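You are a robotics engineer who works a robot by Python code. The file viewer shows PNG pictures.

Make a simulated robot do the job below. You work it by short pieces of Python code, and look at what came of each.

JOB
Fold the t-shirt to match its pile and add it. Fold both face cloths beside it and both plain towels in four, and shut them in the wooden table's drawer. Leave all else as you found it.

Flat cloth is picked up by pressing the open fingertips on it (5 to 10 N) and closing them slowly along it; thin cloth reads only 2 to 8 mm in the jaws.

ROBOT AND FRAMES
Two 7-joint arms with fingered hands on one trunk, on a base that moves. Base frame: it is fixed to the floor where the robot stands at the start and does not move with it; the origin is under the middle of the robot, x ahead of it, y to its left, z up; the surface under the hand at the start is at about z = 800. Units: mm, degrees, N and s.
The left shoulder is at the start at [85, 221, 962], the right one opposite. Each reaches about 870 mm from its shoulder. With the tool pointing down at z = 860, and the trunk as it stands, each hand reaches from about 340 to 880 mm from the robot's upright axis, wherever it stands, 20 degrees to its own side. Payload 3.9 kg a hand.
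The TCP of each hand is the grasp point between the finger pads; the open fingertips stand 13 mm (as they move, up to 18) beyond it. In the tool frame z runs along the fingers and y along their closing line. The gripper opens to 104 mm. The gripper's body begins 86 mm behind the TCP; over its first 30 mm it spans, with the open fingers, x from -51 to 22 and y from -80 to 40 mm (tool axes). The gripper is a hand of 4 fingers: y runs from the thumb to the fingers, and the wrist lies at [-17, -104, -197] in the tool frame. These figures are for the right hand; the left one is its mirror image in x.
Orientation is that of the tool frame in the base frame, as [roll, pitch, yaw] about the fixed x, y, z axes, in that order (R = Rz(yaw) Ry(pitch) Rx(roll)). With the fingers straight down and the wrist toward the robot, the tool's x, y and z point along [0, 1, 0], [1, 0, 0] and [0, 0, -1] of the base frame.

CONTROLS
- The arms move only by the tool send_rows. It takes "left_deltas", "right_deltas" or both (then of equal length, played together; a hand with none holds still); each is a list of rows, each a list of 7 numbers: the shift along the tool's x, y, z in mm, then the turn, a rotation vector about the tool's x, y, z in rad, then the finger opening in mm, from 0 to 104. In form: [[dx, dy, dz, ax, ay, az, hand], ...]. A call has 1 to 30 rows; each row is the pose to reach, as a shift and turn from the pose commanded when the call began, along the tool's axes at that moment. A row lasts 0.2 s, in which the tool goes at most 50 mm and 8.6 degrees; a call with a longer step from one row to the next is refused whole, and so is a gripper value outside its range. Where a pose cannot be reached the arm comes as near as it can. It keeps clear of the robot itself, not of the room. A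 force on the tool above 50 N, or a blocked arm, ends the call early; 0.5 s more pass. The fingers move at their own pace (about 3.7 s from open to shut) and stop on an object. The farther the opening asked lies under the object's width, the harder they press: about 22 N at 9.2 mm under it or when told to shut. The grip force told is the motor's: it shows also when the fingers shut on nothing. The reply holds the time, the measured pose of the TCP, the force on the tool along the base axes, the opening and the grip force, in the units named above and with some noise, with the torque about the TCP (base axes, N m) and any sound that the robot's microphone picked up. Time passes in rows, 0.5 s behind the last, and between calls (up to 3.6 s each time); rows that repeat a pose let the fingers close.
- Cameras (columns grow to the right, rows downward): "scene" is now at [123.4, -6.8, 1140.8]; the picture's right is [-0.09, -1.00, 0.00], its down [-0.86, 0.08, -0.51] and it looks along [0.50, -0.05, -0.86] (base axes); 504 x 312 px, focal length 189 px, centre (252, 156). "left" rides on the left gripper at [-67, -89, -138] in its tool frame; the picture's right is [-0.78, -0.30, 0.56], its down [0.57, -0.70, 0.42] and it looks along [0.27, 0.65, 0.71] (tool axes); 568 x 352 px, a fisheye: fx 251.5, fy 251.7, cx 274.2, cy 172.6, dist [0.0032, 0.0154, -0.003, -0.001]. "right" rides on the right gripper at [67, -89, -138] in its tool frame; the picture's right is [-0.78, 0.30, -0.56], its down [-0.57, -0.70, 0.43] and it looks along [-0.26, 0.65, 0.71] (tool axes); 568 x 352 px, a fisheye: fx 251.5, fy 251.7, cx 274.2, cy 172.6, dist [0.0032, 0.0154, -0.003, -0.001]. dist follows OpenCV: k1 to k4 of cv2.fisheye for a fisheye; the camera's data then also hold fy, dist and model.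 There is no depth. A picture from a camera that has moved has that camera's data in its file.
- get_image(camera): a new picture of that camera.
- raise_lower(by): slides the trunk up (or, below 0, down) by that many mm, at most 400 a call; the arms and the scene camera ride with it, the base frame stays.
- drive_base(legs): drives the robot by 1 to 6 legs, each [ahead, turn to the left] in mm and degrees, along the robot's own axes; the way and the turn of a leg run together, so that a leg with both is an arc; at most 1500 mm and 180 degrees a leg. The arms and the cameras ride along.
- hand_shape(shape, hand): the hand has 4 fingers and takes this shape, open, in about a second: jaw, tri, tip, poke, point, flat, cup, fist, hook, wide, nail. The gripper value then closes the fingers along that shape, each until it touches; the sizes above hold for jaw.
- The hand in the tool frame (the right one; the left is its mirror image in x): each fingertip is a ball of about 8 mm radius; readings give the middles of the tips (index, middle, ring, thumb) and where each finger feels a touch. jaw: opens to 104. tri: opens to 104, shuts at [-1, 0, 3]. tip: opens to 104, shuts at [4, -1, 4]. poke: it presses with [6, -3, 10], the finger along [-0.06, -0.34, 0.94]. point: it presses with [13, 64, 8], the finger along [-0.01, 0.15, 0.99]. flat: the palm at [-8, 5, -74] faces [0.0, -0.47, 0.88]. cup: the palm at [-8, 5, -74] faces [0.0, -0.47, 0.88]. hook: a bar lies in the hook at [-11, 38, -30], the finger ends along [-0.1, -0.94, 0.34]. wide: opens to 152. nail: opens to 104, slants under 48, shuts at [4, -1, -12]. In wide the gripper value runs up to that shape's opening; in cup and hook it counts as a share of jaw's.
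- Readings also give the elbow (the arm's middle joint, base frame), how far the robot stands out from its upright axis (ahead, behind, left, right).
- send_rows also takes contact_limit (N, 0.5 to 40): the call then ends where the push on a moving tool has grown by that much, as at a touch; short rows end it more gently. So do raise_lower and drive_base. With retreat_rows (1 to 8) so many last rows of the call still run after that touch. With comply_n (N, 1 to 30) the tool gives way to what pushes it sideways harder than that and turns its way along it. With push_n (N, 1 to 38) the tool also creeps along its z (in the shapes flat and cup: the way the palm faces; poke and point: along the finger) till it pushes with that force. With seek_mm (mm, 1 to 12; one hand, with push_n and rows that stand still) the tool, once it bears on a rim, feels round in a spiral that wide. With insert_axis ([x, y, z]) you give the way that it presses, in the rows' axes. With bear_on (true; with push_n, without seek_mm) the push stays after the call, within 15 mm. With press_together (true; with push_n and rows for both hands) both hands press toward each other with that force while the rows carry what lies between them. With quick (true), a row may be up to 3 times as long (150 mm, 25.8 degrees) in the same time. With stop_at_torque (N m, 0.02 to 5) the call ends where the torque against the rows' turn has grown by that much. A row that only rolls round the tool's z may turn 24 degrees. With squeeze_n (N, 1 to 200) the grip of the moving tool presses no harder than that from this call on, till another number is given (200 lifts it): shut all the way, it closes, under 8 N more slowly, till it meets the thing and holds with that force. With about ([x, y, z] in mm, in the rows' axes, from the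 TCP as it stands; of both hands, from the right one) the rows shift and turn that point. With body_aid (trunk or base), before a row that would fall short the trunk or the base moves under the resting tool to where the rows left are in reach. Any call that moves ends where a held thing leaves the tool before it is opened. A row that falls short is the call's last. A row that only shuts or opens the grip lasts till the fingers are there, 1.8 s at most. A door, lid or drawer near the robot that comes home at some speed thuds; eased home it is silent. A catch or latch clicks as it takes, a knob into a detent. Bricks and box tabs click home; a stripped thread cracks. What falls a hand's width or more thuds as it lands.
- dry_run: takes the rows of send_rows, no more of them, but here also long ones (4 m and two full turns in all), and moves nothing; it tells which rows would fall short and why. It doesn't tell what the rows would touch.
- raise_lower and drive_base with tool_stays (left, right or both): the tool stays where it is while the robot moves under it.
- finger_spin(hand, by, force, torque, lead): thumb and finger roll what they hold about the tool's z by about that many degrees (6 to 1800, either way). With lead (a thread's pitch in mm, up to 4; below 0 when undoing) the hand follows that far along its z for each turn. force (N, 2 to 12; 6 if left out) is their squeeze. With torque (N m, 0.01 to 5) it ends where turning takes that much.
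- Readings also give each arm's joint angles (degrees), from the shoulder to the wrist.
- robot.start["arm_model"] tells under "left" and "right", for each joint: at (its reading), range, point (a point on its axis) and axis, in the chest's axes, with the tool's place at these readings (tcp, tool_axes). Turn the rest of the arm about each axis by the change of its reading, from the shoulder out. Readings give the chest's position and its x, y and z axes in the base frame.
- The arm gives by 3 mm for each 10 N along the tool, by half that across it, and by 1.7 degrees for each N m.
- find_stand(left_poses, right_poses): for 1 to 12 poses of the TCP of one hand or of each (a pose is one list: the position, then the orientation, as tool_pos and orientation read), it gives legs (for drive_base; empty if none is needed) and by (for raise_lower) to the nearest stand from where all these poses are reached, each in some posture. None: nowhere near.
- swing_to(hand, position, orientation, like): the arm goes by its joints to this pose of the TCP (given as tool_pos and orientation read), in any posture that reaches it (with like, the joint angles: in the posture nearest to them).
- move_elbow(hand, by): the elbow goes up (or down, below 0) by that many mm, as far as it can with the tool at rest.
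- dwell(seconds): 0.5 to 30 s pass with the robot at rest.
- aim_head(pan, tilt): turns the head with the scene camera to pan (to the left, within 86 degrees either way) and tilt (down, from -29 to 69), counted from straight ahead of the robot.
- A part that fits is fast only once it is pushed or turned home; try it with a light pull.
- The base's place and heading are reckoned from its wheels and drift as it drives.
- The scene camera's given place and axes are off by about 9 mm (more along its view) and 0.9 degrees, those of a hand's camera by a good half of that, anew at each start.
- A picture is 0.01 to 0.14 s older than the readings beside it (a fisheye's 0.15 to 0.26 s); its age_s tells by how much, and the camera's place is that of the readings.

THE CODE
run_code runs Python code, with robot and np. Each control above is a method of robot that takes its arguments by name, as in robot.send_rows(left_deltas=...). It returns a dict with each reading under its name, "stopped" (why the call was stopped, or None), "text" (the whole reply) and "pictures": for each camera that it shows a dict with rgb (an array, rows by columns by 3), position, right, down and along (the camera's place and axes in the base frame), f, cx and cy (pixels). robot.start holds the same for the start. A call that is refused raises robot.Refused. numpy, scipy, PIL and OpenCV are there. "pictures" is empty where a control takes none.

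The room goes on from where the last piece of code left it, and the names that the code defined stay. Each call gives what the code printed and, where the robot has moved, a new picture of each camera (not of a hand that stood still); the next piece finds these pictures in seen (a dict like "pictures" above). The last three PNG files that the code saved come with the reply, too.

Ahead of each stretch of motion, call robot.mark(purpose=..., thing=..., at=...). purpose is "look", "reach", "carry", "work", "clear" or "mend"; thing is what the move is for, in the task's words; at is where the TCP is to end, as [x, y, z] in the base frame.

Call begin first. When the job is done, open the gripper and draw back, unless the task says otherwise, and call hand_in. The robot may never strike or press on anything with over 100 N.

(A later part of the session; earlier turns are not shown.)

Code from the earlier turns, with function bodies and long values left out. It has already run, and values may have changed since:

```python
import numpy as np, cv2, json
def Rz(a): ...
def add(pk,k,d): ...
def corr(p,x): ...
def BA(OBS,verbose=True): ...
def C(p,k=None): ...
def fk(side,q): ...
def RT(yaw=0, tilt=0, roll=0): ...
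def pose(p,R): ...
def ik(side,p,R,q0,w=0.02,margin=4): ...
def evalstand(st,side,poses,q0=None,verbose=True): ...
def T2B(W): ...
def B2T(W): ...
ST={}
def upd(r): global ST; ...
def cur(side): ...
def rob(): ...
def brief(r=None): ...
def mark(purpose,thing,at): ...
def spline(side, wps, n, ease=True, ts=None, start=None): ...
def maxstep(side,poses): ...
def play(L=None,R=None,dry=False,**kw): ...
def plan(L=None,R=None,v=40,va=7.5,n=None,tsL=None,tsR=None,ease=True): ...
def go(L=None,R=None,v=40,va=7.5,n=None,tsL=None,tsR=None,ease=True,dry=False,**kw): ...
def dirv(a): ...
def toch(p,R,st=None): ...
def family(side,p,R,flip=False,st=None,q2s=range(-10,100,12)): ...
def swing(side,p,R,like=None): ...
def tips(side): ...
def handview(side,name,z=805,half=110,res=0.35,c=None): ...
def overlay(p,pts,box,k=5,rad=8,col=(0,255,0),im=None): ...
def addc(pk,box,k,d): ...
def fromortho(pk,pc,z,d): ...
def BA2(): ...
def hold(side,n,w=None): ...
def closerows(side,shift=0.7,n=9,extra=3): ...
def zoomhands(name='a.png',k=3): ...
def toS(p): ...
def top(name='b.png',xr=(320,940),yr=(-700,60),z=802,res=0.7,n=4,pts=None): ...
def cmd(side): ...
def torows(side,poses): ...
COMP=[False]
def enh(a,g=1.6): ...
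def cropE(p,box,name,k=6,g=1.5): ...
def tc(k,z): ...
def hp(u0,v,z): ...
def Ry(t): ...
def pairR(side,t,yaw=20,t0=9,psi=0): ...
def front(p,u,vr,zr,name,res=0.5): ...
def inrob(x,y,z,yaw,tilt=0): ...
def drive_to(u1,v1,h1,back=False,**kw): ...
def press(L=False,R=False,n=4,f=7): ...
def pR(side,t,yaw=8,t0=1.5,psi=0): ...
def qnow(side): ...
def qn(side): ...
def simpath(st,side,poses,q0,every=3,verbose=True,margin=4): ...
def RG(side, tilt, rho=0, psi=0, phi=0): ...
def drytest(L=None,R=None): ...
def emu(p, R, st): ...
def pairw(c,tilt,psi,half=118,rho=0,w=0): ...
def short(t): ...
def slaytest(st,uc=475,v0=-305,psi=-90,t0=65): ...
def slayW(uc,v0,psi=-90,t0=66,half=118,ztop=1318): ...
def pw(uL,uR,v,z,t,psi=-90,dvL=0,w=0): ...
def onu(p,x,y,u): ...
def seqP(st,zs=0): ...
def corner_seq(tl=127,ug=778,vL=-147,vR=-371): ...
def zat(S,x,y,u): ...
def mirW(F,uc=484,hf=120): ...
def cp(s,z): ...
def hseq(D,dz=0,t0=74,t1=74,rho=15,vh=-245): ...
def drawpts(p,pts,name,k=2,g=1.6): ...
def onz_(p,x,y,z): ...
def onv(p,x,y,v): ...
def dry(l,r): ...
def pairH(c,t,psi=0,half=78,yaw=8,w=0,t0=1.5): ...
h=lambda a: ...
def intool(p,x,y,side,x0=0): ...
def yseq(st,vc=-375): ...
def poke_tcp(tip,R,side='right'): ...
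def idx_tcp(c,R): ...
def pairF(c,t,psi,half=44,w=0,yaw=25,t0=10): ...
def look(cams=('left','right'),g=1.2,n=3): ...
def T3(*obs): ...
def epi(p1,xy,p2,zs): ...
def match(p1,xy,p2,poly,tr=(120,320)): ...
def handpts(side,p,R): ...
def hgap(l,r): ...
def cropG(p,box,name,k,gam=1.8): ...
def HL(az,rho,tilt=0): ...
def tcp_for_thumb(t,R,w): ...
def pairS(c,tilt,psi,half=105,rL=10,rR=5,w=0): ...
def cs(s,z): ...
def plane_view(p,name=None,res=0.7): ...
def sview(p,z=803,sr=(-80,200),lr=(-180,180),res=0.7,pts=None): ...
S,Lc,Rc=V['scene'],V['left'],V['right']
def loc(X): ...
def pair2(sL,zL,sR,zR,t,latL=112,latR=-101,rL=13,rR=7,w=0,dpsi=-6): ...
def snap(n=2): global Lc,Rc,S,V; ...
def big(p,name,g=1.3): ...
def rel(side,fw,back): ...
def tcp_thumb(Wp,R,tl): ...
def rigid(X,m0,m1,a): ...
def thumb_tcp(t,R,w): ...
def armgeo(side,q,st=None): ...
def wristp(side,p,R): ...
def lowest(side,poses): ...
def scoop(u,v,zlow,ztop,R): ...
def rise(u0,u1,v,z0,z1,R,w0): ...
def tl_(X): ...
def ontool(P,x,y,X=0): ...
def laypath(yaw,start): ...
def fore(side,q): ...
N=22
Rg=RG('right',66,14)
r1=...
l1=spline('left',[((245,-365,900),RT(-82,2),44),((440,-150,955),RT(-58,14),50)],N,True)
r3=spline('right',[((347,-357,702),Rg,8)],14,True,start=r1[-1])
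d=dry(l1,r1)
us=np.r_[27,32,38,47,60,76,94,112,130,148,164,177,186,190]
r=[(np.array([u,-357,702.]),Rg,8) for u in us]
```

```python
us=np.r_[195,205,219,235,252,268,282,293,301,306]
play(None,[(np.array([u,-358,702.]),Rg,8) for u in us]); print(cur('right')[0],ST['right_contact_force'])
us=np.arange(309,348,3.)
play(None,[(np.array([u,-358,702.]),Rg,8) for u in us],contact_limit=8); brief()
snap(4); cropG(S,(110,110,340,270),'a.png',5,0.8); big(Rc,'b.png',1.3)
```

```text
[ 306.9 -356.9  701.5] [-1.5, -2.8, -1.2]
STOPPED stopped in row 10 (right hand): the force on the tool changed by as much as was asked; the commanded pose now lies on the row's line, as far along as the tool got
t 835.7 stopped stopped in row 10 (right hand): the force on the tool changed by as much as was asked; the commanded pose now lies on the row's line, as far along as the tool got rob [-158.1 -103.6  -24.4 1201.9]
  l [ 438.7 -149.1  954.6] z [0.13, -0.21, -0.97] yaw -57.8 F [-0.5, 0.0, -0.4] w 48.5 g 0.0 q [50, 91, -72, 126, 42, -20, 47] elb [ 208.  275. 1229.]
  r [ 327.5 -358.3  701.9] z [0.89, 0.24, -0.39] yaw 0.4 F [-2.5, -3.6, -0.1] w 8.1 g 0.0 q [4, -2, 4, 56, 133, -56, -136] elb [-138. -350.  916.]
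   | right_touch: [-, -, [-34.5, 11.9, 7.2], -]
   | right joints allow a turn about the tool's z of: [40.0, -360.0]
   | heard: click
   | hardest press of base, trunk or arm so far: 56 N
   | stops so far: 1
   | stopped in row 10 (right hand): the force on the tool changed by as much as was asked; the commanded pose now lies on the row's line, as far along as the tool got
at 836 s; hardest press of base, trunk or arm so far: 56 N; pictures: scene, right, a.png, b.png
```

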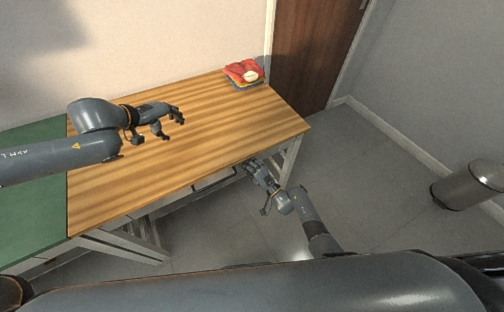

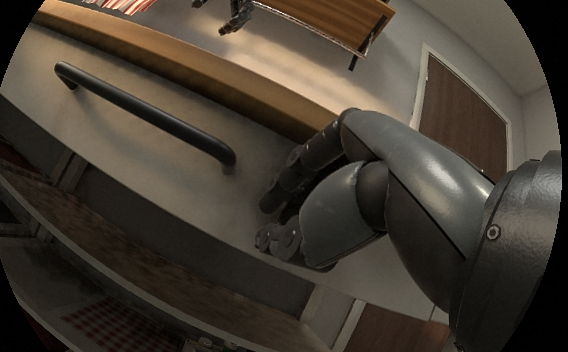

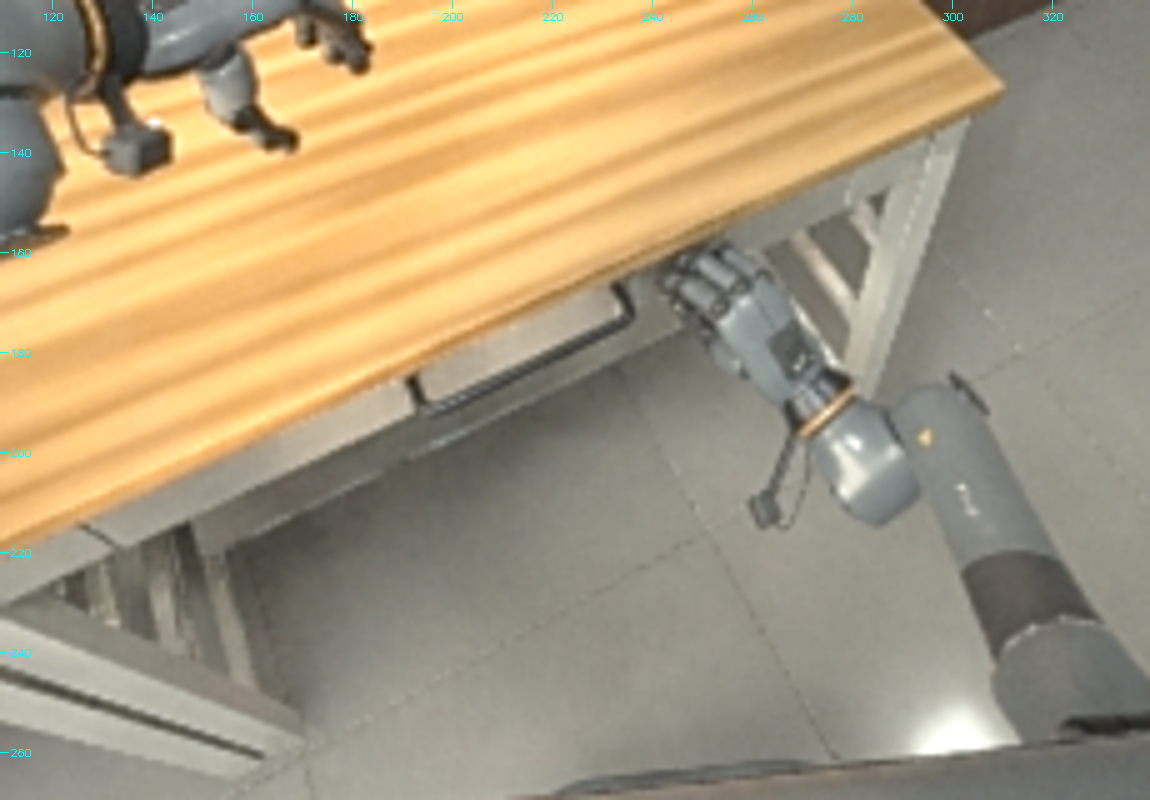

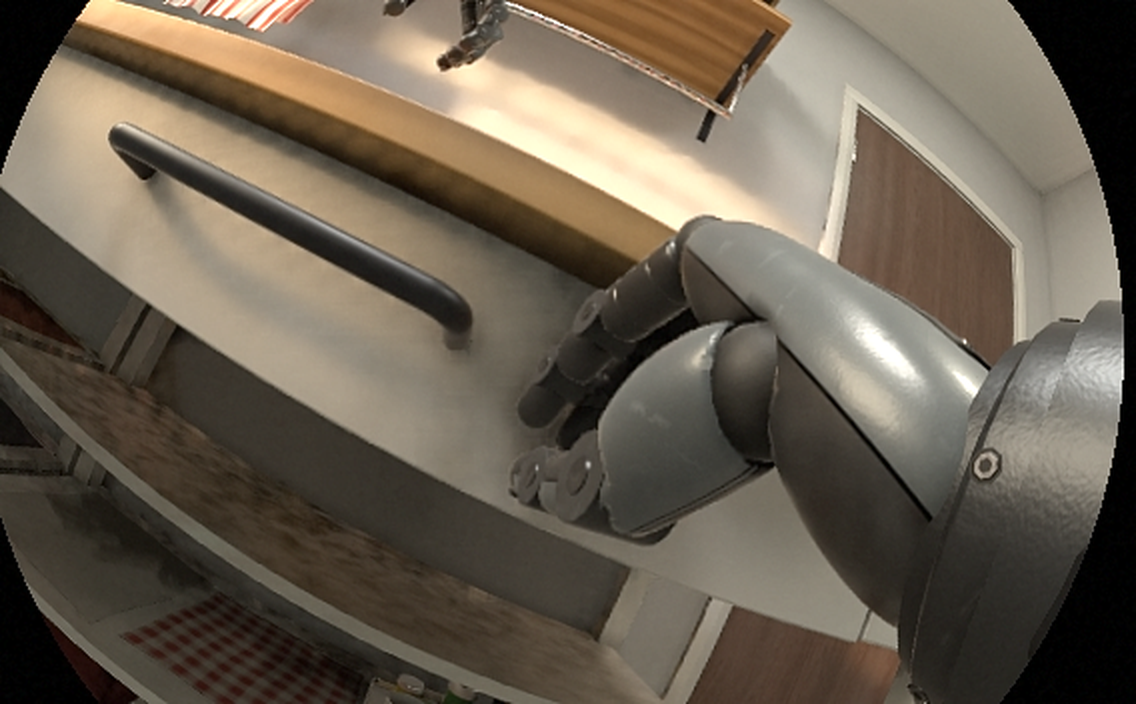

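```python
N=14
r=spline('right',[((275,-364,704),Rg,20),((170,-440,770),RG('right',52,15),100)],N,True)
p,R=cur('left'); l=spline('left',[(p+[-15,-10,15],R,100)],N,True)
d=dry(l,r); print(d,maxstep('right',r))
if d.startswith('every'):
    mark('clear',"wooden table's drawer",r[-1][0]); COMP[0]=False; play(l,r); brief()
    snap(8); big(S,'a.png',1.0); cropG(S,(210,45,280,105),'b.png',13,1.2); big(Rc,'c.png',1.3)
    for xy in [(235.5,172.5),(195.5,192)]: print(xy,onz_(S,*xy,729).round())
```

```text
every row is in reach (np.float64(18.458076886474704), np.float64(1.7860812199915135))
t 839.0 stopped None rob [-158.1 -103.6  -24.4 1202. ]
  l [ 424.8 -158.7  969. ] z [0.13, -0.21, -0.97] yaw -57.8 F [-0.2, 0.2, 0.0] w 92.1 g 0.0 q [50, 92, -71, 129, 41, -23, 49] elb [ 206.  277. 1233.]
  r [ 172.  -440.3  770.2] z [0.76, 0.27, -0.59] yaw 0.3 F [0.7, -2.2, 0.0] w 96.9 g 0.0 q [-26, 26, -4, 106, 130, -36, -102] elb [-333. -398.  957.]
   | left joints allow a turn about the tool's z of: [10.0, -130.0]
   | right joints allow a turn about the tool's z of: [90.0, -340.0]
   | hardest press of base, trunk or arm so far: 56 N
   | stops so far: 1
(235.5, 172.5) [ 315. -301.  729.]
(195.5, 192) [ 315. -129.  729.]
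at 842 s; hardest press of base, trunk or arm so far: 56 N; pictures: scene, right, left, a.png, b.png, c.png
```

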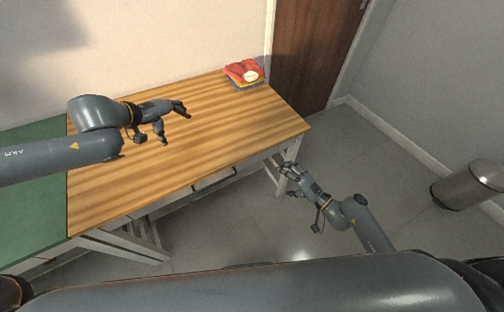

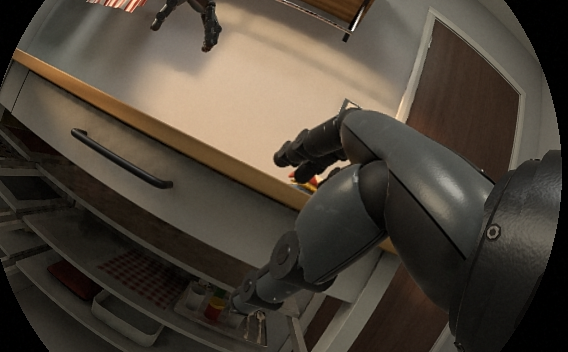

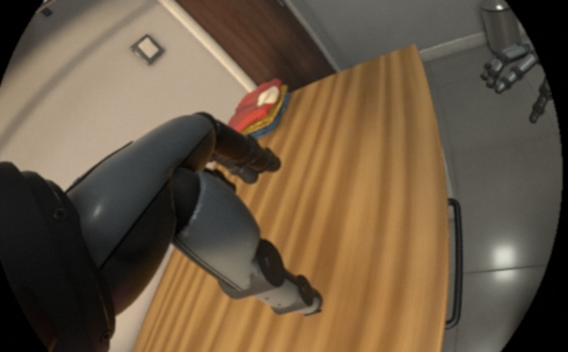

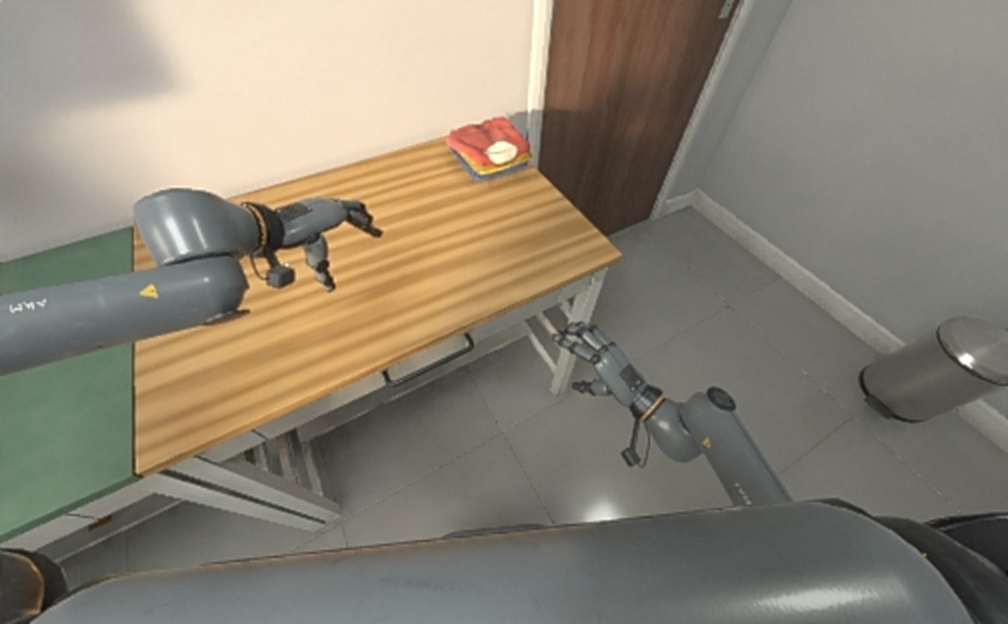

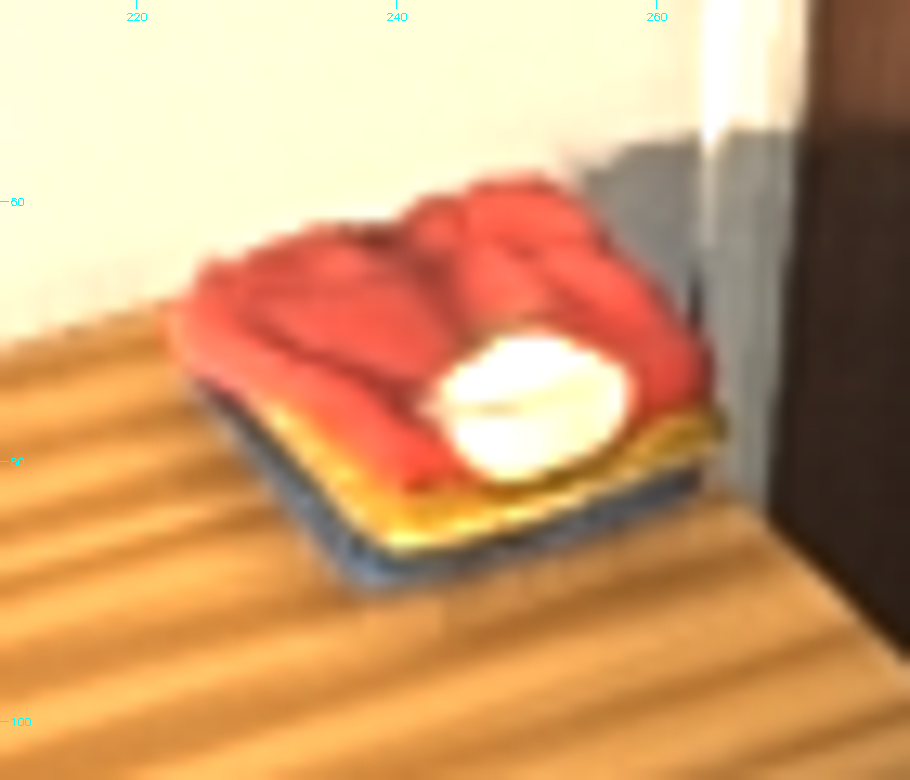

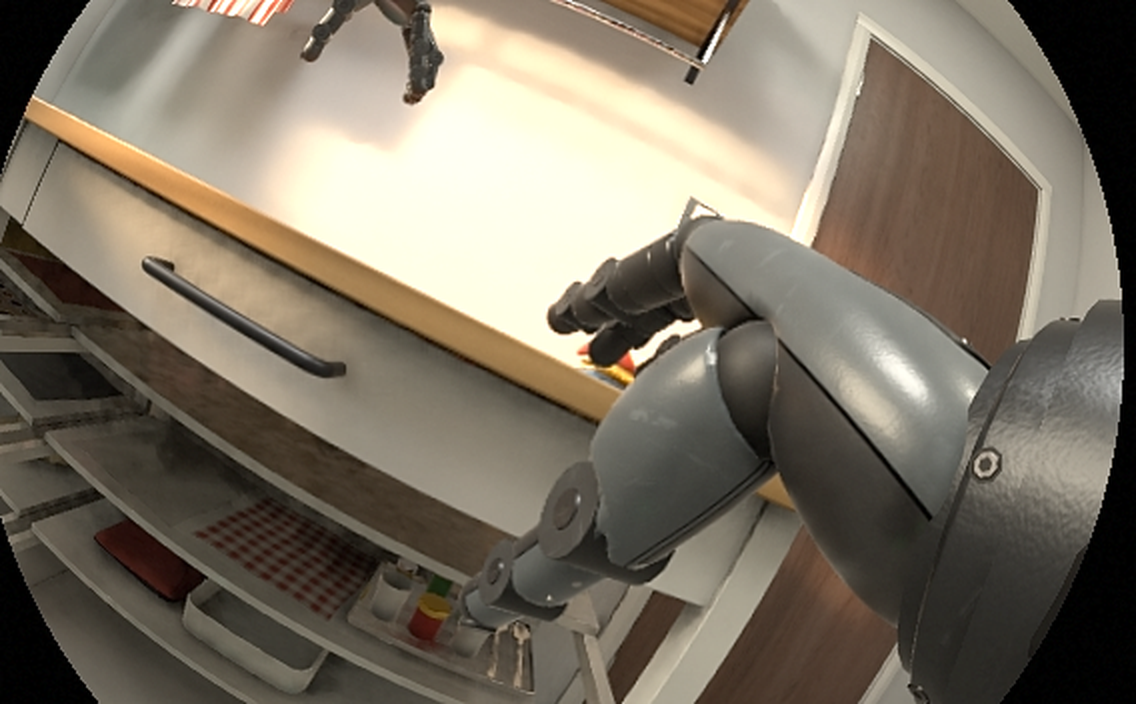

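Request:
hand_in()

```text
Handed in.
```

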